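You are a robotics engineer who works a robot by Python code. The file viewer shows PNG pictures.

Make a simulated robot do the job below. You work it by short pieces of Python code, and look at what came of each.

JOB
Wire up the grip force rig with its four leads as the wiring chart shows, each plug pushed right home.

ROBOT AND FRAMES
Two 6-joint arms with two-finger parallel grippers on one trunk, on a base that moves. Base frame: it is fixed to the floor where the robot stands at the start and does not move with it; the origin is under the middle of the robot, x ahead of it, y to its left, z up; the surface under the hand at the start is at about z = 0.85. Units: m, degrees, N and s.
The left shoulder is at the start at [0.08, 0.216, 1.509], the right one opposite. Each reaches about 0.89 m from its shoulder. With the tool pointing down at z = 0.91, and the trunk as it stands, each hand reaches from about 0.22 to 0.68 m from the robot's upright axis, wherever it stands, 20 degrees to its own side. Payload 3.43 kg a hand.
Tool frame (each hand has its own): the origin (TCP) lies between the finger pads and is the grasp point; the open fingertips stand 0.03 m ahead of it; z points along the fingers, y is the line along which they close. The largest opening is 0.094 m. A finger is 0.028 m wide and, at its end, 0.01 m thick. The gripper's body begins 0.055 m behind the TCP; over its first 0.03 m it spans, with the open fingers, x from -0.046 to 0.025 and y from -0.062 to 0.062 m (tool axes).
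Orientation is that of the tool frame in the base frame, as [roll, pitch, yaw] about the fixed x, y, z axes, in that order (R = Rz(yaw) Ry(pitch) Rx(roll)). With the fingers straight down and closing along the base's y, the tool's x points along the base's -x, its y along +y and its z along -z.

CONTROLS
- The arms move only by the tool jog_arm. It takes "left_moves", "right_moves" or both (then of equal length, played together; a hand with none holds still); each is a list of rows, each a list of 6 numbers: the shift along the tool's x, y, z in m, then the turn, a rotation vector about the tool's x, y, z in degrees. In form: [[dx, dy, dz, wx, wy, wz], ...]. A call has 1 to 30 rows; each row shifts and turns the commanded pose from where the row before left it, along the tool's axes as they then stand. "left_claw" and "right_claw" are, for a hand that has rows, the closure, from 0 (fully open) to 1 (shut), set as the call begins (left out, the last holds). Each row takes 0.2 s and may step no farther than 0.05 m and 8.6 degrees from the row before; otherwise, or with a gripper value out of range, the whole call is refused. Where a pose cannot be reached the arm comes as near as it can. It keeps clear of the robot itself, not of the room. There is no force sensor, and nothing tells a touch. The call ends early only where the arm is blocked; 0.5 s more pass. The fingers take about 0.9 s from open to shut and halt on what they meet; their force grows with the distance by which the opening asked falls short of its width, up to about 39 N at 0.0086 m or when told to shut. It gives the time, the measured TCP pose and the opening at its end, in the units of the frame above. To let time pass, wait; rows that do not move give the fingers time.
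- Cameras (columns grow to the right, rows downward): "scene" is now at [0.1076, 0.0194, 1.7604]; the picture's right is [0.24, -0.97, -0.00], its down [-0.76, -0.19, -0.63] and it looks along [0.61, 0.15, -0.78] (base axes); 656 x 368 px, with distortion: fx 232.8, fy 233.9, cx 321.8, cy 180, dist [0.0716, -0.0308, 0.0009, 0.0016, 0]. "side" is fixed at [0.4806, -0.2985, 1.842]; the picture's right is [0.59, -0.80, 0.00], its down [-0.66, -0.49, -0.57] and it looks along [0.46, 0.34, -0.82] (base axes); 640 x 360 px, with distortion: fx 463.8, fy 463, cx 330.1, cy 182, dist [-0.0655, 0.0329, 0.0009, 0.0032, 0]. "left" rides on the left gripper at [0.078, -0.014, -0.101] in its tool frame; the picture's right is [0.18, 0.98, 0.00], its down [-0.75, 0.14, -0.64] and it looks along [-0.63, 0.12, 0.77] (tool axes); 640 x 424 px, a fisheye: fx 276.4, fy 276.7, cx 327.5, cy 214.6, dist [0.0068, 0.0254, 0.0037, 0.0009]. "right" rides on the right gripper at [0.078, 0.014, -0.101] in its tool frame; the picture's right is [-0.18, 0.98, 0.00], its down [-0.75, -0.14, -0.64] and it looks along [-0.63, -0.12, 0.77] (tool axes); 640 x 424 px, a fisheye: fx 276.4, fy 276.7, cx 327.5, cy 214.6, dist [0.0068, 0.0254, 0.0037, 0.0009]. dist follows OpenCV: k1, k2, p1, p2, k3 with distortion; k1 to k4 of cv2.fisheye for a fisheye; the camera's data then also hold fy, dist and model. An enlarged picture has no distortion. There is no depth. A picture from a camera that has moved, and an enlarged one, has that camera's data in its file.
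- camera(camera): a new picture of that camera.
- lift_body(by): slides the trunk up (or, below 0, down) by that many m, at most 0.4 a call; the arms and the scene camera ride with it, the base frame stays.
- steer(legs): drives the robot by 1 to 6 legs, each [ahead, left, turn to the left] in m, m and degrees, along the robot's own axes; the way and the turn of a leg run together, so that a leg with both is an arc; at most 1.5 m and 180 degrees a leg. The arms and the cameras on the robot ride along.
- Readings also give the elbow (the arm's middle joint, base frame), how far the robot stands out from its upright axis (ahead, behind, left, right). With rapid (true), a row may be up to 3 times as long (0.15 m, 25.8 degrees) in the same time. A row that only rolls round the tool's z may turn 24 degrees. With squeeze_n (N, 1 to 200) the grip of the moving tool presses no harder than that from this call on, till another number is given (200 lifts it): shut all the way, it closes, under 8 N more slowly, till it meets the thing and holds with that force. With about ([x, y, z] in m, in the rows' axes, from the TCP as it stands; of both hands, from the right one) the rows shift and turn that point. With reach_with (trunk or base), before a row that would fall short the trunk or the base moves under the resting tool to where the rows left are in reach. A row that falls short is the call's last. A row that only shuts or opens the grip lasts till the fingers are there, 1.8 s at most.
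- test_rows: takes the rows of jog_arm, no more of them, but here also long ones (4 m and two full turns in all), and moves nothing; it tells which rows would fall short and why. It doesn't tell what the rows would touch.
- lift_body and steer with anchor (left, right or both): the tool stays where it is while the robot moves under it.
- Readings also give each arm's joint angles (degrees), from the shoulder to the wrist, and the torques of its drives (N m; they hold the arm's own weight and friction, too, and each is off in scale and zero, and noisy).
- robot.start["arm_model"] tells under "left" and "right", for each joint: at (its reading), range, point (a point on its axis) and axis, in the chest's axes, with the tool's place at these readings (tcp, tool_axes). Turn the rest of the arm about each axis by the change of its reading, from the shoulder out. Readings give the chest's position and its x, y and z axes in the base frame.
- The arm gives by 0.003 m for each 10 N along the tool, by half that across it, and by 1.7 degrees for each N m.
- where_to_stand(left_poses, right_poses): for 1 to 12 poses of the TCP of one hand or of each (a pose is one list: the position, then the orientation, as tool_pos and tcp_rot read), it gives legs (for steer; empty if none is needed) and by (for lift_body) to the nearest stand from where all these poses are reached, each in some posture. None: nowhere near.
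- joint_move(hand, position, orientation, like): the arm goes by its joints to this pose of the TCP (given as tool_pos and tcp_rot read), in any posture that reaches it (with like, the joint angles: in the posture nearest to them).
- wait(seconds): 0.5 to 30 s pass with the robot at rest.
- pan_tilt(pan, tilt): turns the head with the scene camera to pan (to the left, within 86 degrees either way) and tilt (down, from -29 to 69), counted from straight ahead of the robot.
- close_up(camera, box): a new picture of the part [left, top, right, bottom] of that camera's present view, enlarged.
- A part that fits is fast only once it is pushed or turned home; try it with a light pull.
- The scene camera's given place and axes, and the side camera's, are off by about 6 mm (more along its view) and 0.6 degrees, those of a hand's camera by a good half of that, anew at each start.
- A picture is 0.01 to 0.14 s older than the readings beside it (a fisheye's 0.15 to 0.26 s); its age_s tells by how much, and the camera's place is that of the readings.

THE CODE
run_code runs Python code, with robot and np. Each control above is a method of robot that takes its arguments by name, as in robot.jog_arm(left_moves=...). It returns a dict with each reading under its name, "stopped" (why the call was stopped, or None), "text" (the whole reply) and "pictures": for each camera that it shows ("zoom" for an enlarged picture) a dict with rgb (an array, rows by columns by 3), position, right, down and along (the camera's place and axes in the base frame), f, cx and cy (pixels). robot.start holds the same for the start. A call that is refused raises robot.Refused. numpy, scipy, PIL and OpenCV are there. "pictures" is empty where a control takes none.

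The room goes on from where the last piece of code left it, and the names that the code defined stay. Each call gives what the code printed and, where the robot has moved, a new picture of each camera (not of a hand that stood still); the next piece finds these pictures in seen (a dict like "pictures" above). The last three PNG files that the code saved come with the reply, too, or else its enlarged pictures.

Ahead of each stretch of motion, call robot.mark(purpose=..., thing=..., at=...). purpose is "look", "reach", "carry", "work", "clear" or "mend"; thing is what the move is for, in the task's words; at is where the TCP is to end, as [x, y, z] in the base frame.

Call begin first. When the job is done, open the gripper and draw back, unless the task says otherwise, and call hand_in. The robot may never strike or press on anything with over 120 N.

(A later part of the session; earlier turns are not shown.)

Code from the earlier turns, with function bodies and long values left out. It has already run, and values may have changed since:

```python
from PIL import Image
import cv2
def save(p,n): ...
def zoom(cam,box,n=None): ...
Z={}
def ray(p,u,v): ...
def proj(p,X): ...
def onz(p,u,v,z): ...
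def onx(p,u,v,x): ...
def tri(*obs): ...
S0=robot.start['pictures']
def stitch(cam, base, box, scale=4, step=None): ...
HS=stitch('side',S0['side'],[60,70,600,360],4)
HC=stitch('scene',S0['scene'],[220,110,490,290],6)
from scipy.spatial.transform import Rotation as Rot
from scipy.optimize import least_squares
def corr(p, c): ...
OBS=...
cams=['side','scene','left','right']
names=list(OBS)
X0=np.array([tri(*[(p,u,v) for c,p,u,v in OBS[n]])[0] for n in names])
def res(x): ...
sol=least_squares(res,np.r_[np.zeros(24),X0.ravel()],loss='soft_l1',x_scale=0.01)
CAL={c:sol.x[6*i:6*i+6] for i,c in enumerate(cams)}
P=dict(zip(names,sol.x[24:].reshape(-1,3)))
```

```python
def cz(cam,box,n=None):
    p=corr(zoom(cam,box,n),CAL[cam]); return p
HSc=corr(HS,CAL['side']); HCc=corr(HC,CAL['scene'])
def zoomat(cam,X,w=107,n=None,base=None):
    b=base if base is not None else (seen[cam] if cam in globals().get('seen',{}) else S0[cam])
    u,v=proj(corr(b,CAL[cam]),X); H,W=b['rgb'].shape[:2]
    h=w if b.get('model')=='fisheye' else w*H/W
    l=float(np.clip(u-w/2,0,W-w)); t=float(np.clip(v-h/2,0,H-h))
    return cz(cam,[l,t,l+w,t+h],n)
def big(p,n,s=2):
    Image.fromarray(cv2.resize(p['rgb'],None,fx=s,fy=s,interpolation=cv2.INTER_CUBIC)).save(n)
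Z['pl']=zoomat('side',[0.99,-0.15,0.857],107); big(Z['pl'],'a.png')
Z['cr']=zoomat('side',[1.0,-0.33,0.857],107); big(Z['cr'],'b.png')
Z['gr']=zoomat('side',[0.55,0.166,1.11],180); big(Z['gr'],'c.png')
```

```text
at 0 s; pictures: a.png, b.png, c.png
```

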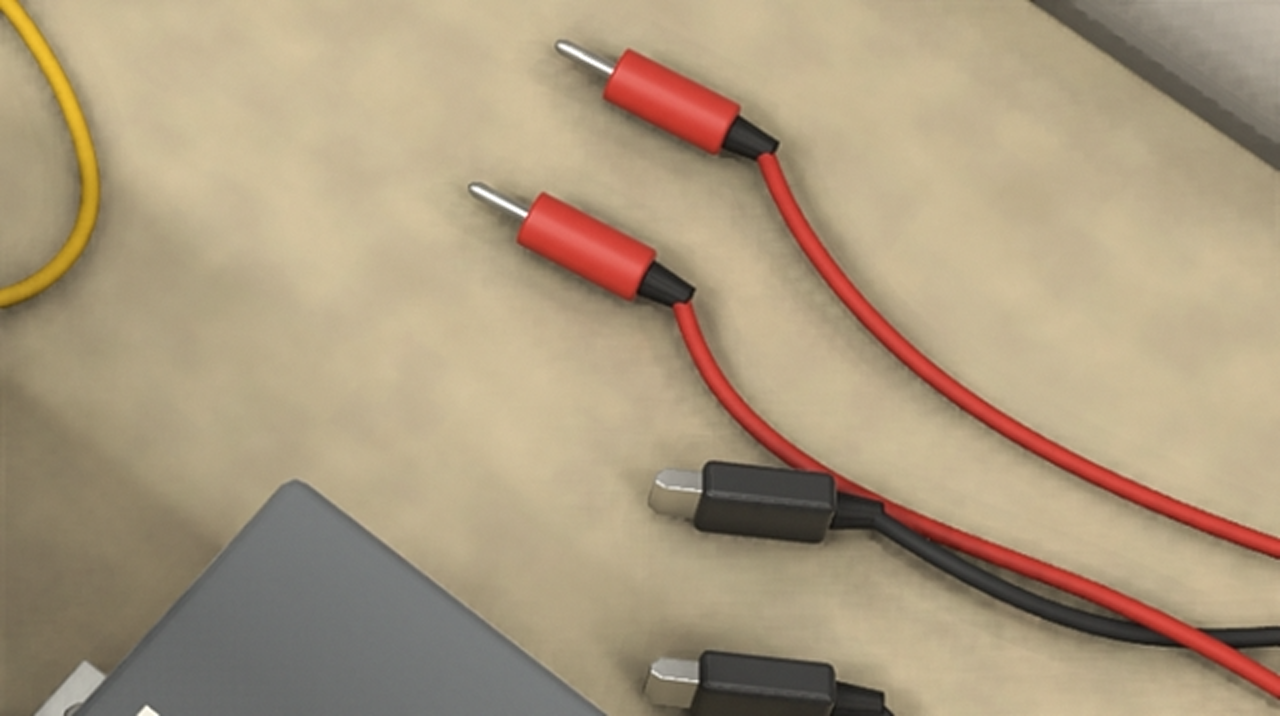

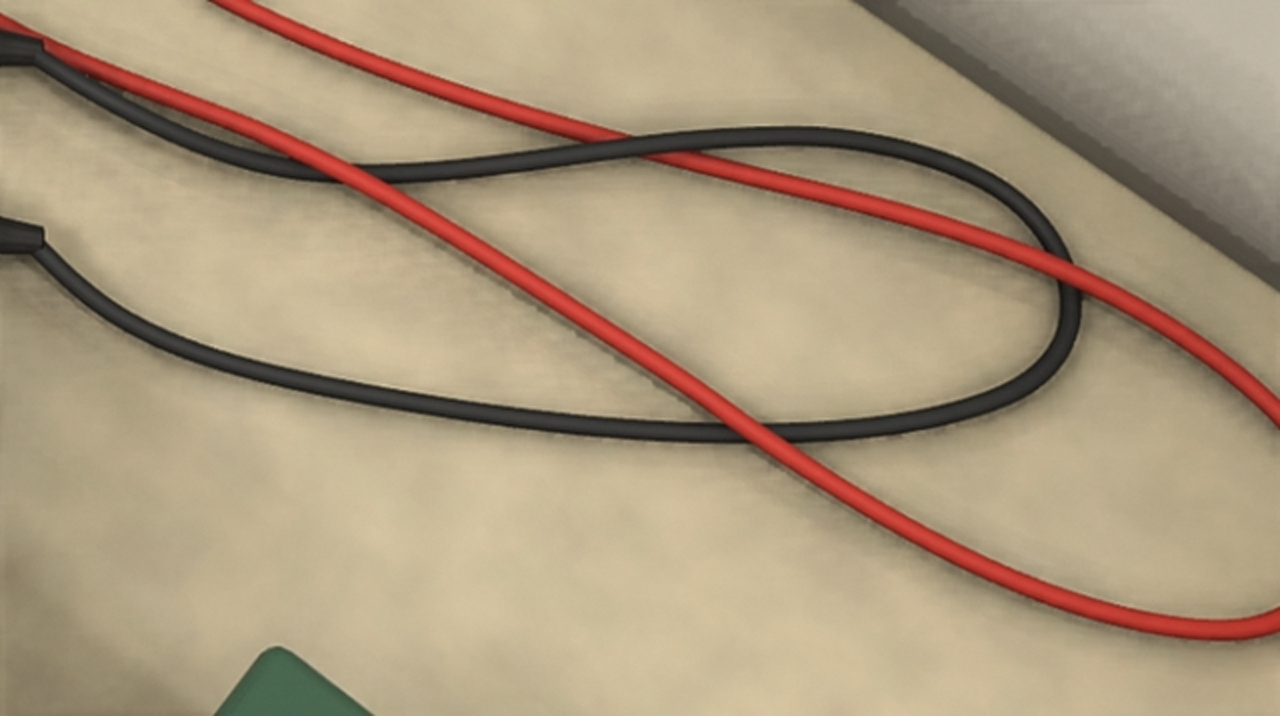

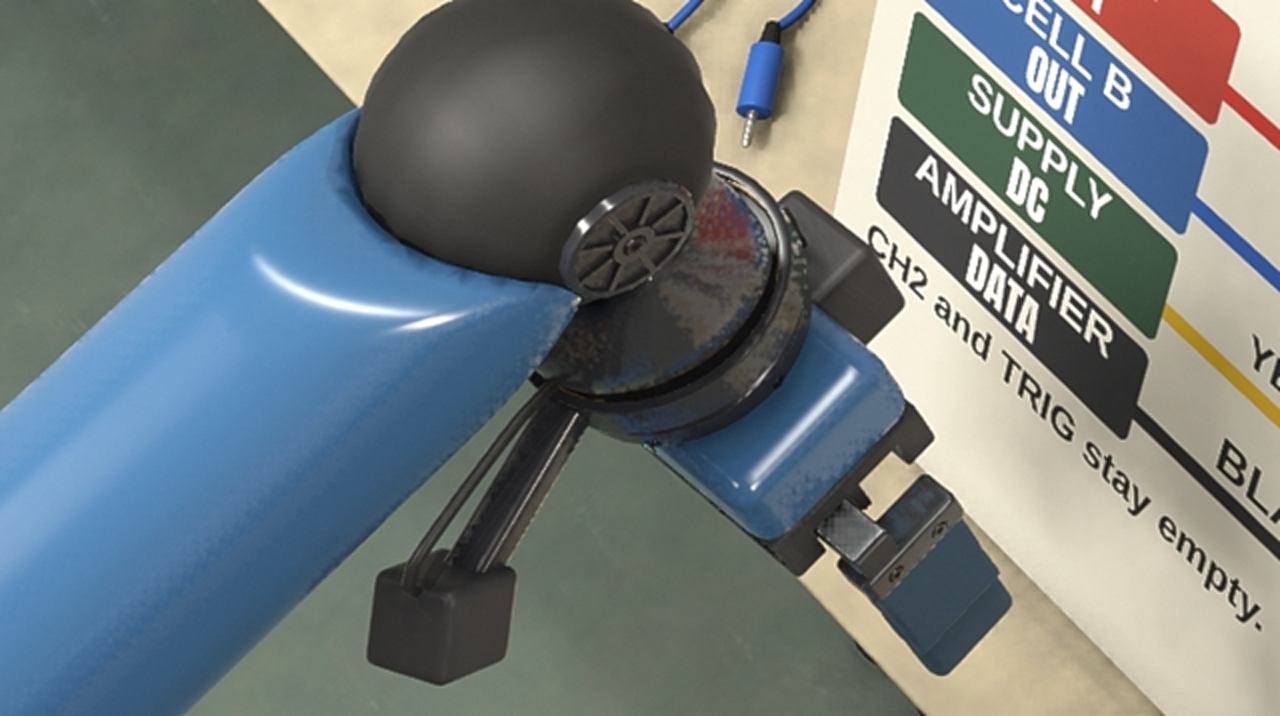

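```python
ZT=0.8513
p=Z['pl']
def o2(p,u,v,z): return onz(p,(u-0.5)/2,(v-0.5)/2,z)
for nm,pts in dict(r1=[(556,44),(615,74),(731,129),(773,151)],r2=[(469,186),(529,218),(645,280),(690,297)]).items():
    Q=[o2(p,u,v,ZT+0.006) for u,v in pts]; d=Q[0]-Q[3]
    print(nm,Q,[np.linalg.norm(Q[i]-Q[i+1]).round(4) for i in range(3)],np.degrees(np.arctan2(d[1],d[0])))
print('width',np.linalg.norm(o2(p,628,50,ZT+.006)-o2(p,604,96,ZT+.006)))
# black top face
for z in (ZT+0.009,ZT+0.012):
    Q=[o2(p,u,v,z) for u,v in [(706,462),(834,474),(829,510),(699,497)]]; print(Q,[np.linalg.norm(Q[i]-Q[(i+1)%4]).round(4) for i in range(4)])
print(o2(p,695,528,ZT),o2(p,825,542,ZT))
# boxes from side mosaic
def H(u,v,z): return onz(HSc,u,v,z)
def vert(bot,top):
    B=H(*bot,ZT); o,d=ray(HSc,*top); t=((B[:2]-o[:2])@d[:2])/(d[:2]@d[:2]); return B,o+t*d
for nm,b,t in [('amp FR',(1128,846),(1126,790)),('amp BR',(1216,757),(1219,697)),('log FR',(1395,1068),(1409,1021)),('log BR',(1483,965),(1499,914)),('cellB FR',(742,524),(724,465)),('cellB BR',(830,455),(818,387)),('cellA FR',(621,424),(600,363))]:
    print(nm,*vert(b,t))
for nm,uv in [('ampTFL',(804,526)),('ampTBL',(897,449)),('ampTFR',(1126,790)),('ampTBR',(1219,697)),('logTFL',(1228,879)),('logTFR',(1409,1021)),('logTBL',(1321,777)),('BTFL',(651,405)),('BTFR',(724,465)),('ATFL',(531,304)),('ATFR',(600,363)),('supTFL',(1517,1105)),('supTBL',(1603,994)),('supTBR',(1736,1097))]:
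    print(nm,H(*uv,0.925))
print('foot BR',H(1213,1055,ZT+0.003), 'chart bottom', onz(HCc,1000,757,ZT+.003))
def length(p,pts,z=ZT+0.002):
    Q=np.array([onz(p,u,v,z) for u,v in pts]); return np.linalg.norm(np.diff(Q,axis=0),axis=1).sum()
print('red',length(HSc,[(1483,666),(1505,712),(1570,765),(1730,820),(1875,862),(1945,905),(1968,955),(1950,983),(1910,989),(1850,970),(1770,920),(1610,822),(1500,778),(1465,742),(1453,712)]))
print('black',length(HSc,[(1520,790),(1570,818),(1620,831),(1720,824),(1790,818),(1850,835),(1876,875),(1860,905),(1790,919),(1680,912),(1570,893),(1520,855)]))
print('blue',length(HCc,[(296,490),(305,460),(290,415),(255,365),(249,325),(280,301),(310,315),(335,370),(343,430),(345,474)]))
print('yellow half',length(HSc,[(976,360),(975,400),(1020,455),(1130,530),(1220,605),(1252,665),(1245,705),(1220,717)]))
print('yellow',H(939,321,ZT+.006),H(976,358,ZT+.006),H(891,350,ZT+.006),H(927,388,ZT+.006))
print('blue',onz(HCc,310,539,ZT+.006),onz(HCc,295,489,ZT+.006),onz(HCc,359,520,ZT+.006),onz(HCc,343,472,ZT+.006))
print('base corner',[onz(corr(Z['r1'],CAL['right']),u,v,z) for u,v in [(350,97),(420,82),(305,30)] for z in (0.15,0.25)])
print('leg',onz(corr(Z['l2'],CAL['left']),438,355,0),onz(corr(Z['l1'],CAL['left']),410,85,0),onz(HCc,1150,1050,0))
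```

```text
r1 [array([ 1.042 , -0.0995,  0.8573]), array([ 1.0431, -0.113 ,  0.8573]), array([ 1.046 , -0.1389,  0.8573]), array([ 1.0466, -0.1484,  0.8573])] [np.float64(0.0136), np.float64(0.026), np.float64(0.0095)] 95.33166299120849
r2 [array([ 1.003 , -0.1025,  0.8573]), array([ 1.0039, -0.1163,  0.8573]), array([ 1.0056, -0.1425,  0.8573]), array([ 1.0076, -0.1517,  0.8573])] [np.float64(0.0137), np.float64(0.0263), np.float64(0.0095)] 95.44777135633787
width 0.012433297429144962
[array([ 0.9765, -0.1732,  0.8603]), array([ 0.9891, -0.1948,  0.8603]), array([ 0.9818, -0.1978,  0.8603]), array([ 0.9692, -0.1759,  0.8603])] [np.float64(0.025), np.float64(0.0079), np.float64(0.0253), np.float64(0.0078)]
[array([ 0.975 , -0.1736,  0.8633]), array([ 0.9875, -0.1951,  0.8633]), array([ 0.9802, -0.1981,  0.8633]), array([ 0.9677, -0.1763,  0.8633])] [np.float64(0.0249), np.float64(0.0079), np.float64(0.0252), np.float64(0.0078)]
[ 0.9674 -0.1775  0.8513] [ 0.9799 -0.1997  0.8513]
amp FR [ 0.8281 -0.0425  0.8513] [ 0.8276 -0.0418  0.9254]
amp BR [ 0.9039 -0.0512  0.8513] [ 0.9033 -0.0504  0.9258]
log FR [ 0.8104 -0.2316  0.8513] [ 0.81   -0.2301  0.9251]
log BR [ 0.8871 -0.241   0.8513] [ 0.8867 -0.2382  0.9223]
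cellB FR [0.8596 0.2874 0.8513] [0.8598 0.2872 0.9169]
cellB BR [0.9337 0.2779 0.8513] [0.9355 0.2765 0.9239]
cellA FR [0.8705 0.4074 0.8513] [0.8717 0.4068 0.9162]
ampTFL [0.8522 0.2131 0.925 ]
ampTBL [0.9277 0.2049 0.925 ]
ampTFR [ 0.8277 -0.0417  0.925 ]
ampTBR [ 0.9037 -0.0501  0.925 ]
logTFL [ 0.8184 -0.1147  0.925 ]
logTFR [ 0.8101 -0.23    0.925 ]
logTBL [ 0.8963 -0.1223  0.925 ]
BTFL [0.8631 0.3504 0.925 ]
BTFR [0.8565 0.2821 0.925 ]
ATFL [0.876  0.4714 0.925 ]
ATFR [0.868  0.4001 0.925 ]
supTFL [ 0.8057 -0.2938  0.925 ]
supTBL [ 0.8796 -0.3015  0.925 ]
supTBR [ 0.8722 -0.3778  0.925 ]
foot BR [ 0.7579 -0.1501  0.8543] chart bottom [ 0.569  -0.1326  0.8543]
red 0.6645257457372079
black 0.4372781576873722
blue 0.44060622462030685
yellow half 0.35195077013287696
yellow [1.0605 0.2891 0.8573] [1.0502 0.248  0.8573] [1.0215 0.2992 0.8573] [1.0109 0.2585 0.8573]
blue [0.6224 0.3919 0.8573] [0.6635 0.4206 0.8573] [0.6477 0.3615 0.8573] [0.6879 0.3897 0.8573]
base corner [array([ 0.2177, -0.14  ,  0.15  ]), array([ 0.2441, -0.1566,  0.25  ]), array([0.2337, 0.1321, 0.15  ]), array([0.2586, 0.0897, 0.25  ]), array([ 0.0521, -0.2872,  0.15  ]), array([ 0.0944, -0.2898,  0.25  ])]
leg [ 0.5266 -0.3749  0.    ] [0.7079 1.4578 0.    ] [ 0.6752 -0.4772  0.    ]
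at 0 s; pictures: none, as the robot has not moved
```

```python
def crop(p,X,half,s):
    u,v=proj(p,X); M=np.array([[s,0,half*s-s*u],[0,s,half*s-s*v]])
    q=dict(p); q['rgb']=cv2.warpAffine(p['rgb'],M,(int(2*half*s),int(2*half*s)),flags=cv2.INTER_CUBIC)
    q['f']=p['f']*s; q['cx']=s*p['cx']+M[0,2]; q['cy']=s*p['cy']+M[1,2]; return q
def look(cam,X,size=0.05,px=500,w=None):
    if w is None: w={'side':60,'scene':50}.get(cam,60)
    b=(seen[cam] if cam in globals().get('seen',{}) else S0[cam])
    dep=(np.array(X)-b['position'])@b['along']
    w=max(w,1.3*size/dep*b['f']*(1 if b.get('model')=='fisheye' else 1.8))
    p=zoomat(cam,X,min(w,400)); half=size/2/dep*p['f']
    return crop(p,X,half,px/2/half)
def tile(ps,n):
    h=max(p['rgb'].shape[0] for p in ps)
    Image.fromarray(np.hstack([np.pad(p['rgb'],((0,h-p['rgb'].shape[0]),(0,0),(0,0))) for p in ps])).save(n)
a=[look('side',[0.955,-0.19,0.858],0.09,600),look('scene',[0.975,-0.185,0.858],0.09,600)]; tile(a,'a.png')
b=[look('side',[0.8265,-0.015,0.892],0.06),look('side',[0.816,-0.147,0.89],0.06),look('right',[0.8265,-0.015,0.892],0.06,w=30)]; tile(b,'b.png')
c=[look('side',[1.035,0.275,0.858],0.09),look('scene',[0.7973,-0.3315,0.8923],0.06),look('scene',[0.8713,0.4381,0.8906],0.06)]; tile(c,'c.png')
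```

```text
at 0 s; pictures: a.png, b.png, c.png
```

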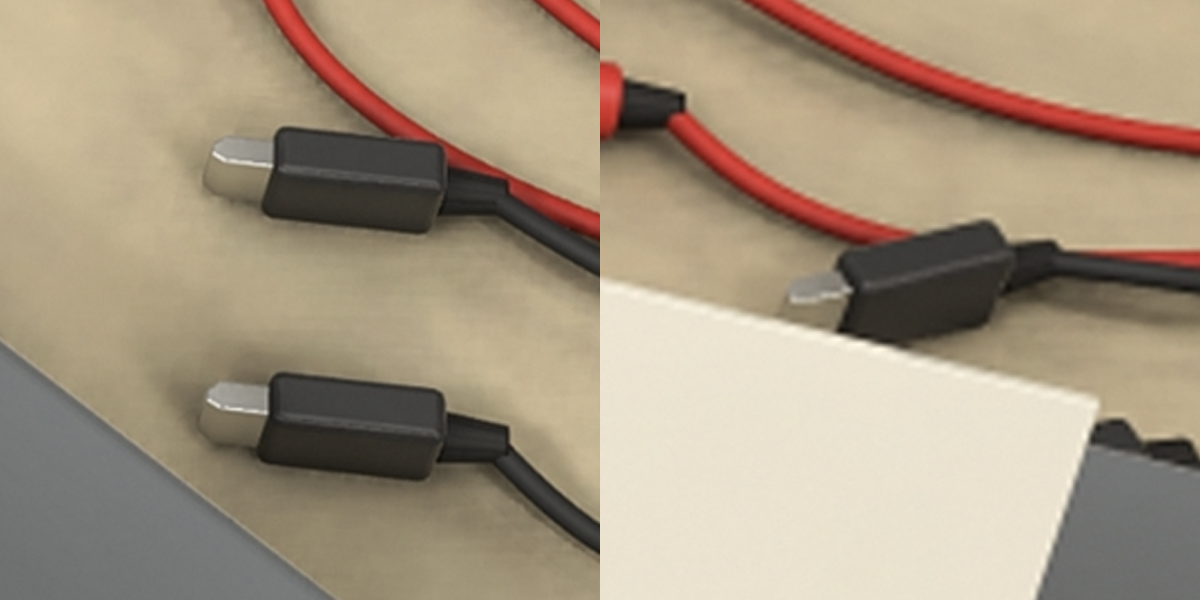

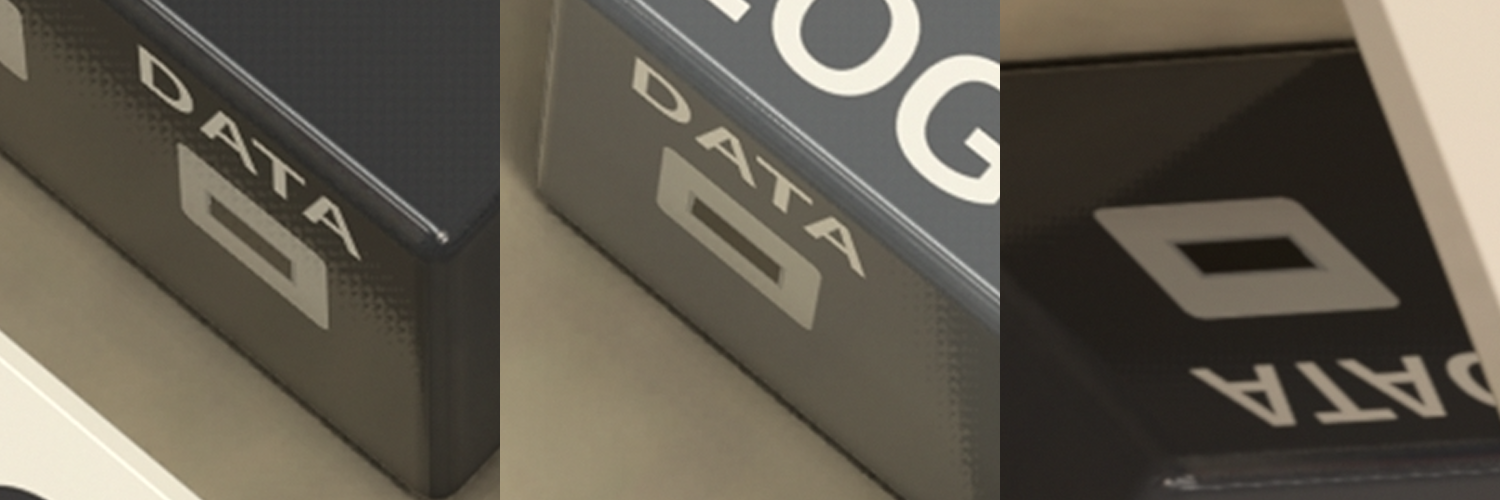

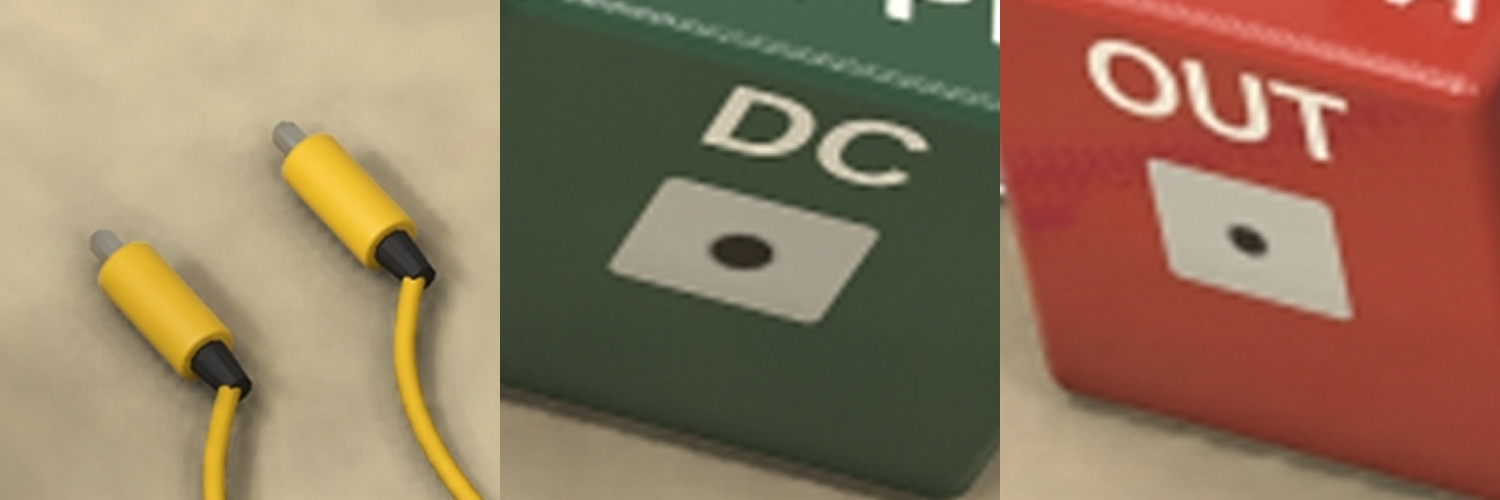

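```python
Z['gear']=cz('side',[70,0,230,90]); big(Z['gear'],'a.png',1.6)
Z['leg']=cz('right',[465,130,545,215]); big(Z['leg'],'b.png',1.4)
# overlay arm axis
AM=robot.start['arm_model']
def fk(hand,q,chest=np.array([-0.0003,0.0002,1.5075]),Rc=np.eye(3)):
    m=AM[hand]; R=np.eye(3); t=np.zeros(3); pts=[]
    for i in range(7):
        pt=np.array(m['point'][i]); pts.append(R@pt+t)
        ax=np.array(m['axis'][i])
        if np.linalg.norm(ax)<0.5: continue
        Ri=Rot.from_rotvec(ax/np.linalg.norm(ax)*np.radians(q[i]-m['at'][i])).as_matrix()
        t=R@(pt-Ri@pt)+t; R=R@Ri
    tcp=R@np.array(m['tcp'])+t; Rt=R@np.array(m['tool_axes']).T
    return np.array([Rc@p+chest for p in pts]),Rc@tcp+chest,Rc@Rt
pts,tcp,Rt=fk('left',robot.start['left_joint angles']); print(pts,tcp,Rt)
im=HSc['rgb'].copy(); im2=HCc['rgb'].copy()
ptsR,_,_=fk('right',robot.start['right_joint angles'])
for p,I in ((HSc,im),(HCc,im2)):
  for pp in (pts,ptsR):
    for s in np.linspace(0,1,7):
        X=pp[3]*(1-s)+pp[5]*s; u,v=proj(p,X); dep=np.linalg.norm(X-p['position'])
        cv2.circle(I,(int(u),int(v)),4,(255,0,0),-1)
        d=(X-p['position'])/dep; e1=np.cross(d,[0,0,1]); e1/=np.linalg.norm(e1); e2=np.cross(d,e1)
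        c=np.array([proj(p,X+0.04*(np.cos(t)*e1+np.sin(t)*e2)) for t in np.linspace(0,6.28,40)])
        cv2.polylines(I,[c.astype(np.int32)],True,(255,255,0),1)
Image.fromarray(np.hstack([im[400:1190,0:700],im2[250:1040,0:700]])).save('c.png')
```

```text
[[0.0793 0.2159 1.6096]
 [0.0793 0.2159 1.5077]
 [0.1179 0.2119 1.4061]
 [0.2424 0.199  1.1824]
 [0.3485 0.1881 1.1647]
 [0.5597 0.1662 1.2045]
 [0.5597 0.1662 1.1345]] [0.5597 0.1662 0.9995] [[-1.     -0.      0.0002]
 [-0.      1.      0.    ]
 [-0.0002  0.     -1.    ]]
at 0 s; pictures: a.png, b.png, c.png
```

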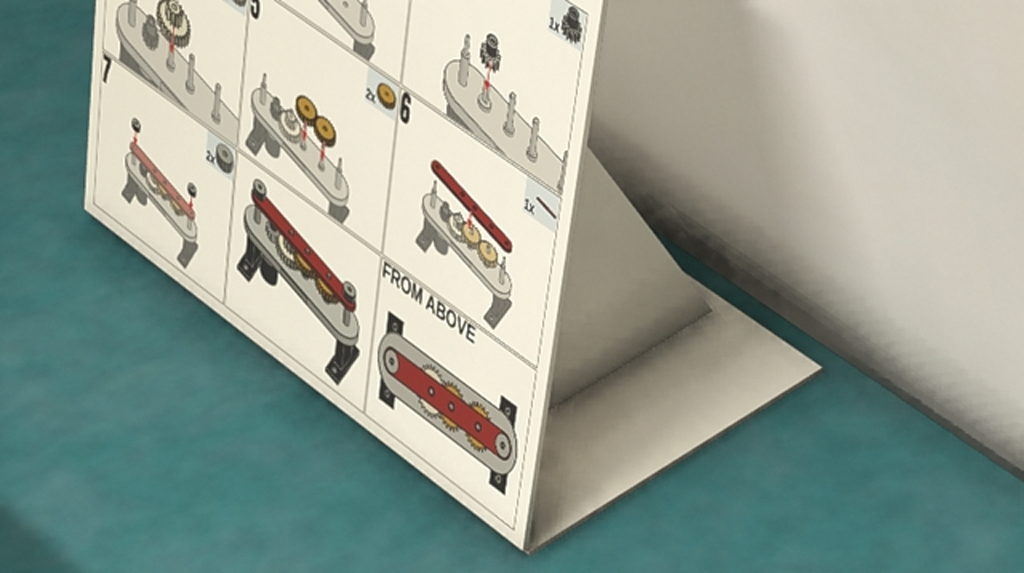

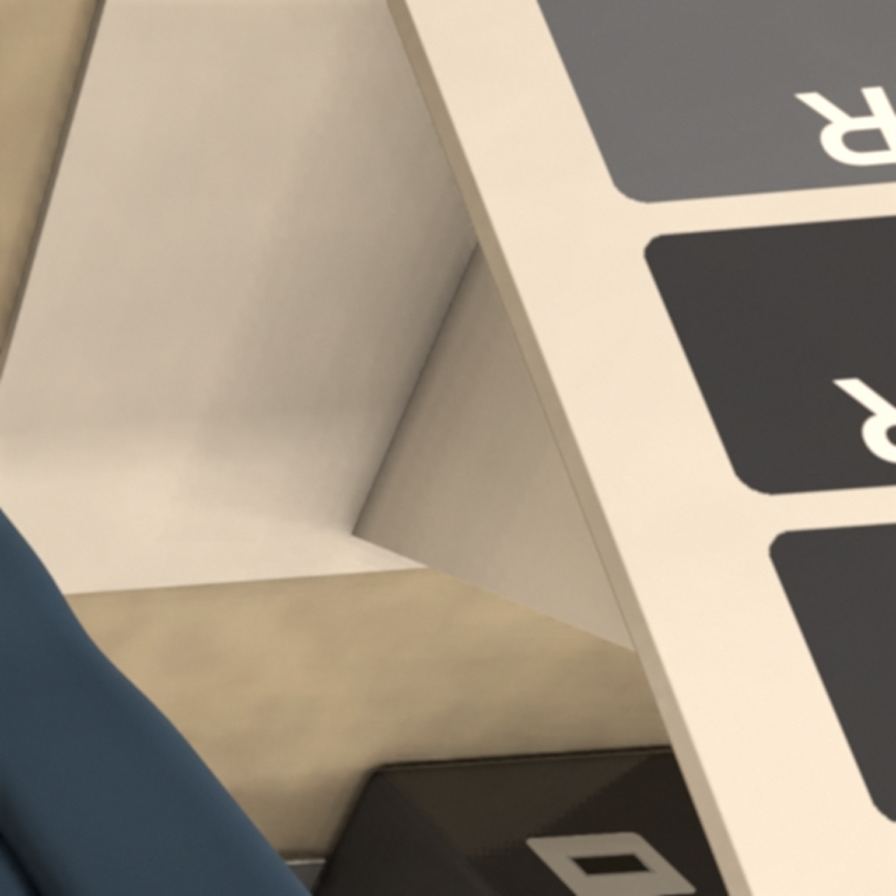

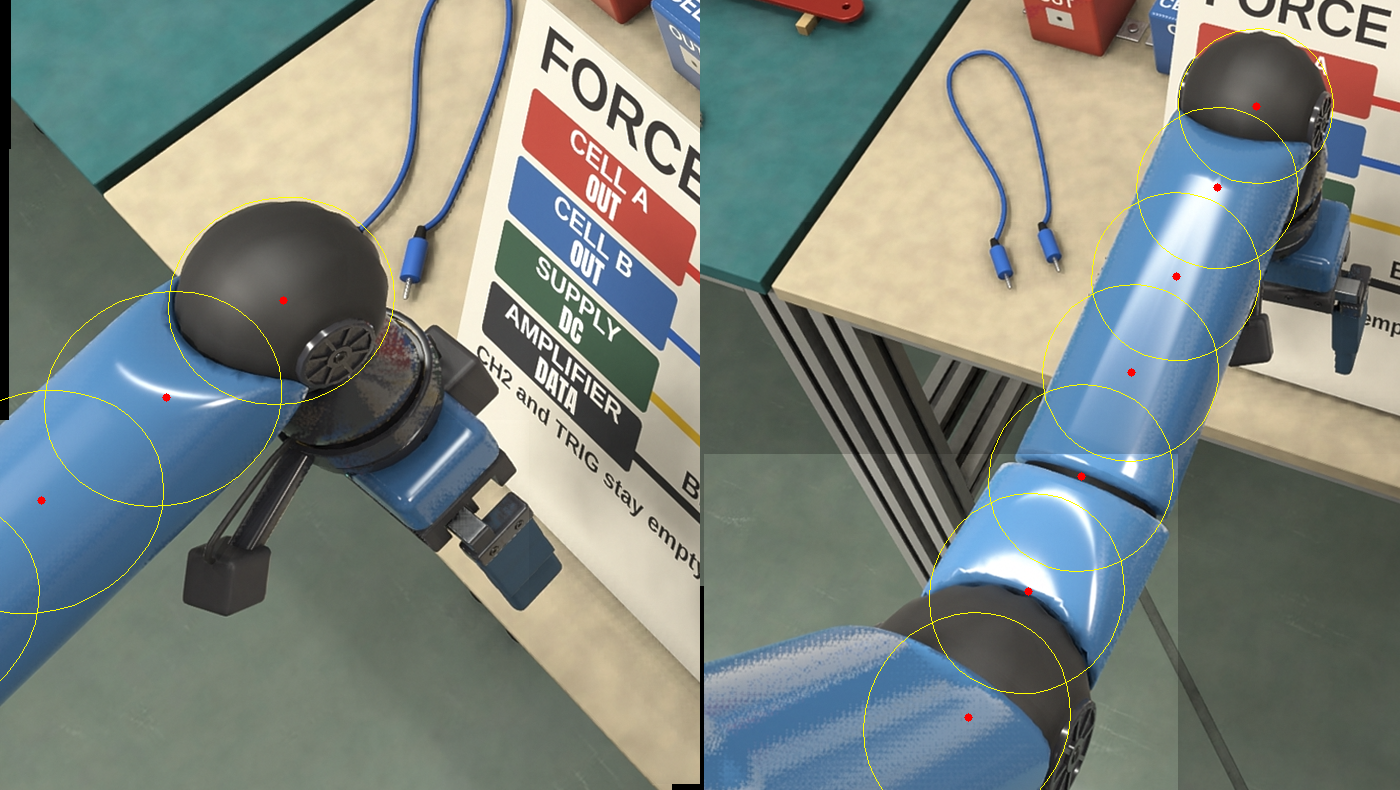

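```python
PH=np.radians(-5.45); EA=np.array([np.cos(PH),np.sin(PH),0]); EB=np.array([-np.sin(PH),np.cos(PH),0]); EZ=np.array([0,0,1.])
RT=np.array([EA,EB,EZ]).T
def T(X): return RT.T@np.array(X,float)     # base -> table frame
def Bf(a,b,z): return RT@np.array([a,b,z],float)
def ortho(p,a0,a1,b0,b1,z=ZT,res=0.002):
    A,Bb=np.meshgrid(np.arange(a1,a0,-res),np.arange(b1,b0,-res),indexing='ij')
    X=A[...,None]*EA+Bb[...,None]*EB+z*EZ-p['position']
    c=np.stack([X@p['right'],X@p['down'],X@p['along']],-1)
    u=p['cx']+p['f']*c[...,0]/c[...,2]; v=p['cy']+p['f']*c[...,1]/c[...,2]
    im=cv2.remap(p['rgb'],u.astype(np.float32),v.astype(np.float32),cv2.INTER_LINEAR)
    return im
def grid(im,a1,b1,res,step=0.1):
    im=im.copy(); h,w=im.shape[:2]
    for a in np.arange(np.floor(a1/step)*step,a1-h*res,-step):
        y=int(round((a1-a)/res)); cv2.line(im,(0,y),(w,y),(255,255,255),1); cv2.putText(im,'%.2f'%a,(2,y-2),0,0.4,(255,0,255),1)
    for b in np.arange(np.floor(b1/step)*step,b1-w*res,-step):
        x=int(round((b1-b)/res)); cv2.line(im,(x,0),(x,h),(255,255,255),1); cv2.putText(im,'%.2f'%b,(x+2,12),0,0.4,(255,0,255),1)
    return im
zr=cz('scene',[440,110,656,330]); zl=cz('scene',[60,50,300,240]); zh=cz('right',[0,130,290,330])
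Image.fromarray(grid(ortho(zr,0.45,1.2,-1.3,-0.2,res=0.0012),1.2,-0.2,0.0012)).save('a.png')
Image.fromarray(grid(ortho(zl,0.45,1.2,0.4,1.6,res=0.0012),1.2,1.6,0.0012)).save('b.png')
Image.fromarray(grid(ortho(zh,0.45,1.2,-1.3,-0.2,res=0.0012),1.2,-0.2,0.0012)).save('c.png')
pl=Z['leg']; print('wedge corner',T(onz(pl,353/1.4,535/1.4,ZT+.003)), 'foot back',T(onz(pl,427/1.4,568/1.4,ZT+.003)))
W0=T(onz(pl,353/1.4,535/1.4,ZT+.003)); o,d=ray(pl,635/1.4,652/1.4); o=T(o); d=T(d); print('wedge slope pt',o+d*(W0[1]-o[1])/d[1])
for n in ['cTL','cTR','cBR','tFL','tBL','tBR','supDC','trig','cellA','ampDATA']: print(n,T(P[n]))
```

```text
wedge corner [0.7595 0.0056 0.8543] foot back [0.7694 0.0246 0.8543]
wedge slope pt [0.7378 0.0056 0.9285]
cTL [0.7257 0.3418 1.1145]
cTR [ 0.7275 -0.0774  1.1144]
cBR [ 0.5787 -0.0777  0.8545]
tFL [0.5267 0.626  0.8513]
tBL [1.1238 0.627  0.8512]
tBR [ 1.1237 -0.3681  0.8513]
supDC [ 0.8252 -0.2543  0.8923]
trig [ 0.8273 -0.1227  0.8891]
cellA [0.8258 0.5189 0.8906]
ampDATA [0.8242 0.0636 0.8945]
at 0 s; pictures: a.png, b.png, c.png
```

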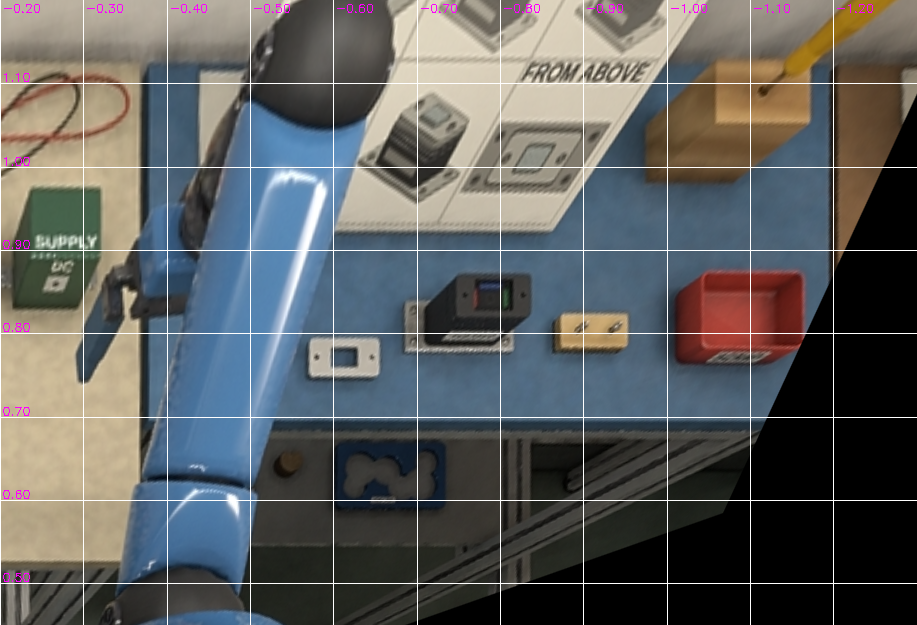

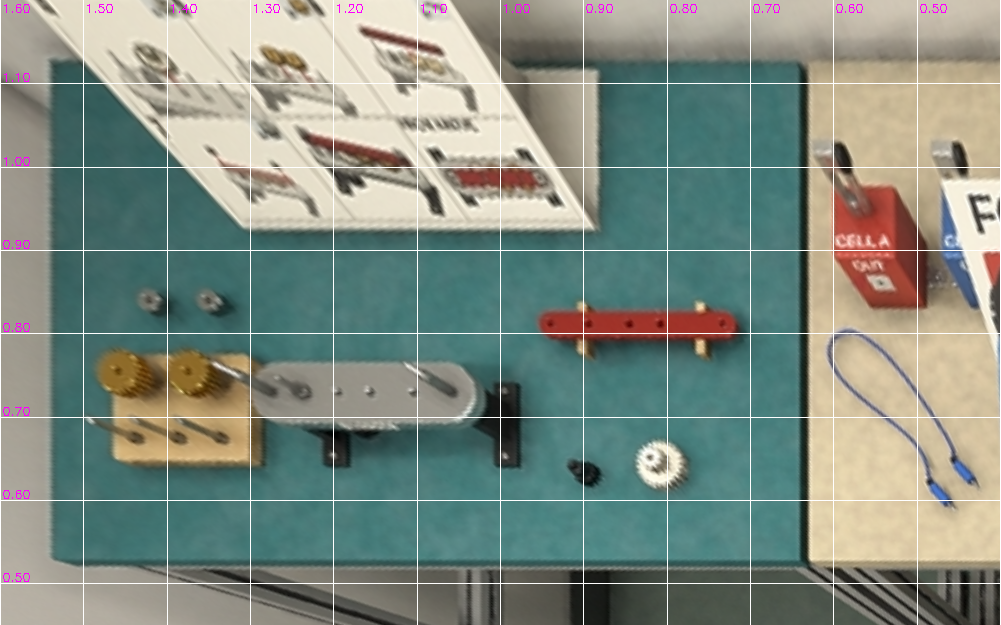

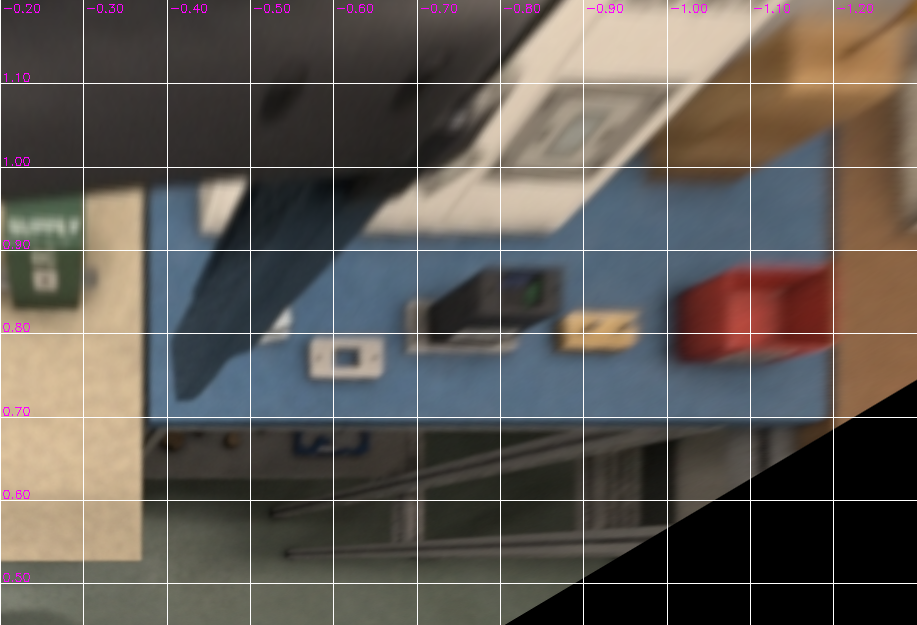

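```python
from scipy.interpolate import PchipInterpolator
from scipy.spatial.transform import Slerp
ST=dict(robot.start)
def upd(r):
    for k,v in r.items():
        if k not in('pictures','text'): ST[k]=v
    if r.get('stopped'): print('STOPPED:',r['stopped'])
    return r
def pose(h):
    return np.array(ST[h+'_tool_pos'],float),Rot.from_euler('xyz',ST[h+'_tcp_rot'],degrees=True).as_matrix()
def chest(): return np.array(ST['chest position'],float),np.array(ST['chest axes'],float).T
def chest_at(a,b,hd,drop=0):  # table-frame base pose
    return Bf(a,b,1.5075-drop),Rot.from_euler('z',np.radians(hd)+PH).as_matrix()
JI=[0,1,3,4,5,6]
def ik(h,p,R,q0,ch=None):
    c,Rc=ch if ch is not None else chest()
    q0=np.array(q0,float)
    def f(x):
        q=np.zeros(7); q[JI]=x; _,t,Rt=fk(h,q,c,Rc)
        return np.r_[(t-p)*5,Rot.from_matrix(R.T@Rt).as_rotvec(),(x-q0[JI])*1e-6]
    s=least_squares(f,q0[JI],x_scale=50,max_nfev=60); q=np.zeros(7); q[JI]=s.x
    rg=np.array(AM[h]['range']); m=np.minimum(q-rg[:,0],rg[:,1]-q)[JI].min()
    return q,float(np.linalg.norm(s.fun[:6])),float(m)
def Rtool(head,theta=0,roll=0):
    # plug heading (deg, table frame); theta>0 leans the wrist toward the plug's tip
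    R0=np.diag([-1.,1,-1])
    return RT@Rot.from_euler('z',head,degrees=True).as_matrix()@Rot.from_euler('x',roll,degrees=True).as_matrix()@Rot.from_euler('y',theta,degrees=True).as_matrix()@R0
def path(wps,vmax=0.042,wmax=7.5,n=None,ease=True):
    Ps=np.array([w[0] for w in wps]); Rs=Rot.from_matrix([w[1] for w in wps])
    dr=[(Rs[i].inv()*Rs[i+1]).magnitude() for i in range(len(wps)-1)]
    seg=np.maximum(np.maximum(np.linalg.norm(np.diff(Ps,axis=0),axis=1)/vmax,np.degrees(dr)/wmax),1e-3)
    s=np.r_[0,np.cumsum(seg)]; fp=PchipInterpolator(s,Ps) if len(wps)>2 else (lambda t: Ps[0]+np.outer(t/s[-1],Ps[1]-Ps[0])); fr=Slerp(s,Rs)
    N=n or max(1,int(np.ceil(s[-1]))+(2 if ease and s[-1]>1.5 else 0))
    while True:
        v=np.ones(N)
        if ease and N>=4: v[0]=v[-1]=0.35; v[1]=v[-2]=0.75
        t=np.clip(np.r_[0,np.cumsum(v)]/v.sum()*s[-1],0,s[-1])
        Q=fp(t); Rq=fr(t).as_matrix()
        rows=[np.r_[Rq[i].T@(Q[i+1]-Q[i]),np.degrees(Rot.from_matrix(Rq[i].T@Rq[i+1]).as_rotvec())] for i in range(N)]
        A=np.array(rows)
        if np.linalg.norm(A[:,:3],axis=1).max()<=0.0495 and np.linalg.norm(A[:,3:],axis=1).max()<=8.5: break
        N+=1
    return A,list(zip(Q,Rq))
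def simq(h,poses,ch=None,q0=None,show=True):
    q=np.array(ST[h+'_joint angles'] if q0 is None else q0,float); out=[]
    for p,R in poses:
        q,e,m=ik(h,p,R,q,ch); out.append((q,e,m))
    if show: print(h,'rows',len(poses)-1,'max err %.4f min margin %.1f'%(max(o[1] for o in out),min(o[2] for o in out)),'end q',np.round(q,0),'max dq',np.abs(np.diff([o[0] for o in out],axis=0)).max(0).round(0))
    return out
# chart grip
NP=Bf(-np.cos(np.radians(29.6)),0,np.sin(np.radians(29.6)))   # panel normal (front)
DP=Bf(-np.sin(np.radians(29.6)),0,-np.cos(np.radians(29.6)))  # down the panel
def Rchart(psi):
    z=np.cos(np.radians(psi))*DP+np.sin(np.radians(psi))*EB
    x=np.cos(np.radians(psi))*EB-np.sin(np.radians(psi))*DP
    return np.array([x,np.cross(z,x),z]).T
top=Bf(0.7266,0.132,1.1145)-0.0015*NP
for base in [(0.15,0.05,0),(0.2,0.05,0),(0.2,0.1,0),(0.25,0.05,0),(0.25,0.0,-15),(0.3,0.05,-20)]:
    for psi in (15,30,45):
        for flip in (0,1):
            R=Rchart(psi)@(np.diag([-1.,-1,1]) if flip else np.eye(3))
            q,e,m=ik('right',top,R,[-20,50,0,40,0,-100,90 if flip else -90],chest_at(*base))
            print(base,psi,flip,np.round(q),round(e,3),round(m))
```

```text
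(0.15, 0.05, 0) 15 0 [ -22.   60.    0.   23.   26. -104. -242.] 0.0 -70
(0.15, 0.05, 0) 15 1 [ -22.   61.    0.   22.   26. -104.  -62.] 0.0 11
(0.15, 0.05, 0) 30 0 [ -18.   49.    0.   41.   39. -105. -238.] 0.0 -66
(0.15, 0.05, 0) 30 1 [ -18.   49.    0.   41.   39. -105.  -58.] 0.0 10
(0.15, 0.05, 0) 45 0 [ -15.   42.    0.   50.   52. -100. -236.] 0.0 -64
(0.15, 0.05, 0) 45 1 [ -15.   42.    0.   50.   52. -100.  -56.] 0.0 15
(0.2, 0.05, 0) 15 0 [ -24.   44.    0.   55.   29. -117. -233.] 0.0 -61
(0.2, 0.05, 0) 15 1 [ -24.   44.    0.   55.   29. -117.  -53.] 0.0 -2
(0.2, 0.05, 0) 30 0 [ -20.   38.    0.   63.   42. -112. -230.] 0.0 -58
(0.2, 0.05, 0) 30 1 [ -20.   38.    0.   63.   42. -112.  -50.] 0.0 3
(0.2, 0.05, 0) 45 0 [ -16.   32.    0.   68.   53. -104. -229.] 0.0 -57
(0.2, 0.05, 0) 45 1 [ -16.   32.    0.   68.   53. -104.  -49.] 0.0 11
(0.2, 0.1, 0) 15 0 [ -20.   40.    0.   62.   29. -122. -235.] 0.0 -63
(0.2, 0.1, 0) 15 1 [ -20.   40.    0.   62.   29. -122.  -55.] 0.0 -7
(0.2, 0.1, 0) 30 0 [ -15.   35.    0.   68.   42. -117. -232.] 0.0 -60
(0.2, 0.1, 0) 30 1 [ -15.   35.    0.   68.   42. -117.  -52.] 0.0 -2
(0.2, 0.1, 0) 45 0 [ -11.   30.    0.   72.   54. -109. -231.] 0.0 -59
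(0.2, 0.1, 0) 45 1 [ -11.   30.    0.   72.   54. -109.  -51.] 0.0 6
(0.25, 0.05, 0) 15 0 [ -26.   35.    0.   71.   32. -123. -226.] 0.0 -54
(0.25, 0.05, 0) 15 1 [ -26.   35.    0.   71.   32. -123.  -46.] 0.0 -8
(0.25, 0.05, 0) 30 0 [ -22.   29.    0.   78.   43. -115. -224.] 0.0 -52
(0.25, 0.05, 0) 30 1 [ -22.   29.    0.   78.   43. -115.  -44.] 0.0 0
(0.25, 0.05, 0) 45 0 [ -18.   23.    0.   82.   54. -106. -224.] 0.0 -52
(0.25, 0.05, 0) 45 1 [ -18.   23.    0.   82.   54. -106.  -44.] 0.0 9
(0.25, 0.0, -15) 15 0 [ -44.   55.    0.   34.   28. -106. -233.] 0.0 -61
(0.25, 0.0, -15) 15 1 [ -44.   55.    0.   34.   28. -106.  -53.] 0.0 9
(0.25, 0.0, -15) 30 0 [ -40.   45.    0.   50.   41. -104. -230.] 0.0 -58
(0.25, 0.0, -15) 30 1 [ -40.   45.    0.   50.   41. -104.  -50.] 0.0 11
(0.25, 0.0, -15) 45 0 [ -37.   38.    0.   58.   52.  -97. -229.] 0.0 -57
(0.25, 0.0, -15) 45 1 [-37.  38.   0.  58.  52. -97. -49.] 0.0 18
(0.3, 0.05, -20) 15 0 [ -46.   41.    0.   60.   30. -118. -229.] 0.0 -57
(0.3, 0.05, -20) 15 1 [ -46.   41.    0.   60.   30. -118.  -49.] 0.0 -3
(0.3, 0.05, -20) 30 0 [ -42.   35.    0.   68.   42. -112. -226.] 0.0 -54
(0.3, 0.05, -20) 30 1 [ -42.   35.    0.   68.   42. -112.  -46.] 0.0 3
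(0.3, 0.05, -20) 45 0 [ -39.   29.    0.   73.   54. -104. -226.] 0.0 -54
(0.3, 0.05, -20) 45 1 [ -39.   29.    0.   73.   54. -104.  -46.] 0.0 11
at 0 s; pictures: none, as the robot has not moved
```

```python
SOCK=dict(A=0.5189,B=0.400,CH1=0.264,CH3=0.164,DC=0.114,AD=0.064,LD=-0.069,SUP=-0.2543)
PL=dict(bL=(0.599,0.463,220.4),bR=(0.626,0.434,220.4),y1=(1.025,0.368,81.5),y2=(0.985,0.374,81.5),r1=(1.052,-0.026,101),r2=(1.012,-0.033,101),k1=(0.992,-0.093,126),k2=(0.955,-0.115,126))
for base in [(0.30,0.03,-25),(0.34,0.03,-25)]:
  print(base)
  for psi in (30,40):
    R=Rchart(psi)@np.diag([-1.,-1,1])
    for back in (0.10,-0.005):
        q,e,m=ik('right',top-back*R[:,2],R,[-40,40,0,60,40,-100,-50],chest_at(*base)); print(' chart',psi,back,np.round(q),round(e,3),round(m))
  for drop in (0,0.1,0.18):
    ch=chest_at(*base,drop); s=''
    for k,b in SOCK.items():
        for dz in (0,0.08):
            q,e,m=ik('left',Bf(0.803,b,0.916+dz),Rtool(0),[20,30,0,60,0,-90,0],ch); s+=' %s:%d/%d%s'%(k,q[3],q[5],'!' if e>1e-3 else '')
    print(' drop',drop,s); s=''
    for k,(a,b,hd) in PL.items():
        q,e,m=ik('left',Bf(a,b,0.883),Rtool(hd),[20,30,0,60,0,-90,120],ch); s+=' %s:%d/%d/%d%s'%(k,q[3],q[5],q[6],'!' if e>1e-3 else '')
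    print('     ',s)
```

```text
(0.3, 0.03, -25)
 chart 30 0.1 [ -42.   47.    0.   60.   43. -118.  -48.] 0.0 -3
 chart 30 -0.005 [ -48.   40.    0.   59.   41. -108.  -49.] 0.0 7
 chart 40 0.1 [ -39.   41.    0.   67.   51. -114.  -46.] 0.0 1
 chart 40 -0.005 [ -46.   36.    0.   63.   49. -103.  -48.] 0.0 12
 drop 0  A:66/-86 A:82/-100 B:84/-91 B:98/-105 CH1:93/-92 CH1:107/-106 CH3:94/-92 CH3:108/-106 DC:93/-92 DC:107/-106 AD:91/-92 AD:104/-106 LD:77/-89 LD:91/-103 SUP:23/-67 SUP:54/-90
       bL:94/-86/156 bR:95/-86/164 y1:12/-54/64! y2:12/-57/62! r1:12/-51/121! r2:12/-54/123! k1:12/-53/154! k2:12/-55/157!
 drop 0.1  A:85/-104 A:95/-117 B:101/-108 B:110/-122 CH1:110/-110 CH1:120/-124 CH3:111/-110 CH3:121/-125 DC:110/-110 DC:120/-124 AD:107/-110 AD:117/-124 LD:94/-107 LD:104/-120 SUP:58/-94 SUP:70/-107
       bL:112/-104/156 bR:114/-104/164 y1:35/-80/64 y2:54/-89/62 r1:12/-66/121! r2:32/-78/123 k1:24/-75/154 k2:41/-83/157
 drop 0.18  A:95/-117 A:101/-129 B:110/-122 B:117/-136 CH1:120/-124 CH1:127/-139 CH3:121/-125 CH3:128/-140 DC:120/-124 DC:127/-139 AD:117/-124 AD:124/-138 LD:104/-120 LD:111/-133 SUP:70/-107 SUP:78/-119
       bL:124/-119/156 bR:125/-119/164 y1:55/-97/64 y2:69/-103/62 r1:34/-87/121 r2:54/-96/123 k1:50/-95/154 k2:59/-99/157
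(0.34, 0.03, -25)
 chart 30 0.1 [ -43.   40.    0.   74.   46. -122.  -41.] 0.0 -7
 chart 30 -0.005 [ -50.   33.    0.   71.   43. -111.  -43.] 0.0 4
 chart 40 0.1 [ -40.   34.    0.   79.   53. -117.  -41.] 0.0 -2
 chart 40 -0.005 [ -48.   29.    0.   75.   50. -105.  -43.] 0.0 10
 drop 0  A:73/-88 A:88/-102 B:90/-92 B:104/-106 CH1:100/-92 CH1:113/-107 CH3:101/-92 CH3:114/-106 DC:99/-92 DC:113/-107 AD:97/-92 AD:111/-106 LD:84/-91 LD:98/-105 SUP:41/-76 SUP:63/-93
       bL:96/-86/149 bR:98/-86/157 y1:12/-57/62! y2:40/-72/60 r1:12/-54/122! r2:12/-57/124! k1:12/-56/156! k2:12/-58/160!
 drop 0.1  A:91/-106 A:101/-119 B:107/-109 B:117/-124 CH1:116/-110 CH1:127/-125 CH3:117/-110 CH3:128/-126 DC:116/-110 DC:126/-125 AD:114/-110 AD:124/-125 LD:101/-108 LD:110/-122 SUP:66/-97 SUP:77/-110
       bL:114/-104/149 bR:117/-104/157 y1:55/-89/62 y2:67/-94/60 r1:34/-80/122 r2:53/-88/124 k1:49/-86/156 k2:57/-90/160
 drop 0.18  A:101/-119 A:107/-132 B:117/-124 B:124/-138 CH1:127/-125 CH1:134/-142 CH3:128/-126 CH3:135/-142 DC:126/-125 DC:134/-142 AD:124/-125 AD:131/-141 LD:110/-122 LD:117/-136 SUP:77/-110 SUP:84/-122
       bL:126/-119/149 bR:128/-119/157 y1:69/-103/62 y2:80/-108/60 r1:55/-97/122 r2:68/-103/124 k1:64/-101/156 k2:71/-104/160
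at 0 s; pictures: none, as the robot has not moved
```

```python
BASE=(0.32,0.03,-25)
def rel(p,R,base,drop=0):
    # pose wanted after the base move -> the same robot-relative pose now
    c1,R1=chest_at(*base,drop); c0,R0=chest()
    return R0@R1.T@(p-c1)+c0, R0@R1.T@R
RG=Rchart(35)@np.diag([-1.,-1,1])
def rotb(R,deg): return Rot.from_rotvec(EB*np.radians(deg)).as_matrix()@R
Rpre=rotb(RG,-8); ppre=top-0.095*RG[:,2]
print(np.degrees(np.arccos(-RG[2,2])),np.degrees(np.arccos(-Rpre[2,2])))
pr,Rr=rel(ppre,Rpre,BASE)
pl_,Rl=rel(Bf(0.60,0.50,1.01),Rtool(200,-0),BASE)
print(pr,pl_)
p0,R0=pose('left')
def Rz(d): return Rot.from_euler('z',d,degrees=True).as_matrix()
tot=200+25
wl=[(p0,R0),(np.array([0.47,0.36,1.005]),Rz(tot/3)@R0),(np.array([0.30,0.50,1.01]),Rz(2*tot/3)@R0),(pl_,Rl)]
rowsL,posL=path(wl,wmax=8.3); o=simq('left',posL)
p1,R1=pose('right')
rowsR,posR=path([(p1,R1),(np.array([0.56,-0.05,1.13]),Slerp([0,1],Rot.from_matrix([R1,Rr]))(0.5).as_matrix()),(pr,Rr)],n=len(rowsL)); o2_=simq('right',posR)
print([round(x[0][5]) for x in o2_])
r=robot.test_rows(left_moves=rowsL.tolist(),right_moves=rowsR.tolist()); print(r['text'])
```

```text
44.581840807134924 40.39204293340299
[0.384  0.2319 1.1813] [0.0547 0.5445 1.01  ]
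left rows 30 max err 0.0000 min margin 5.4 end q [  94.   -3.    0.  113.   -0. -110.  131.] max dq [5. 1. 0. 2. 0. 1. 5.]
right rows 30 max err 0.0000 min margin -4.3 end q [ -42.   37.    0.   78.   45. -115.  -47.] max dq [3. 1. 0. 1. 2. 1. 1.]
[-114, -115, -115, -116, -117, -117, -118, -118, -119, -119, -119, -119, -119, -119, -119, -119, -118, -118, -118, -118, -118, -118, -118, -118, -118, -117, -117, -117, -116, -116, -115]
right hand would fall short: row 3, 5, 7 (row 3: joint 5 at its end (1 is at the shoulder); short by 0.011 m and 2.0 degrees; no clear posture reaches the last pose from here; with reach_with the robot looks for a place from which the rows are in reach)
at 0 s; pictures: scene, side
```

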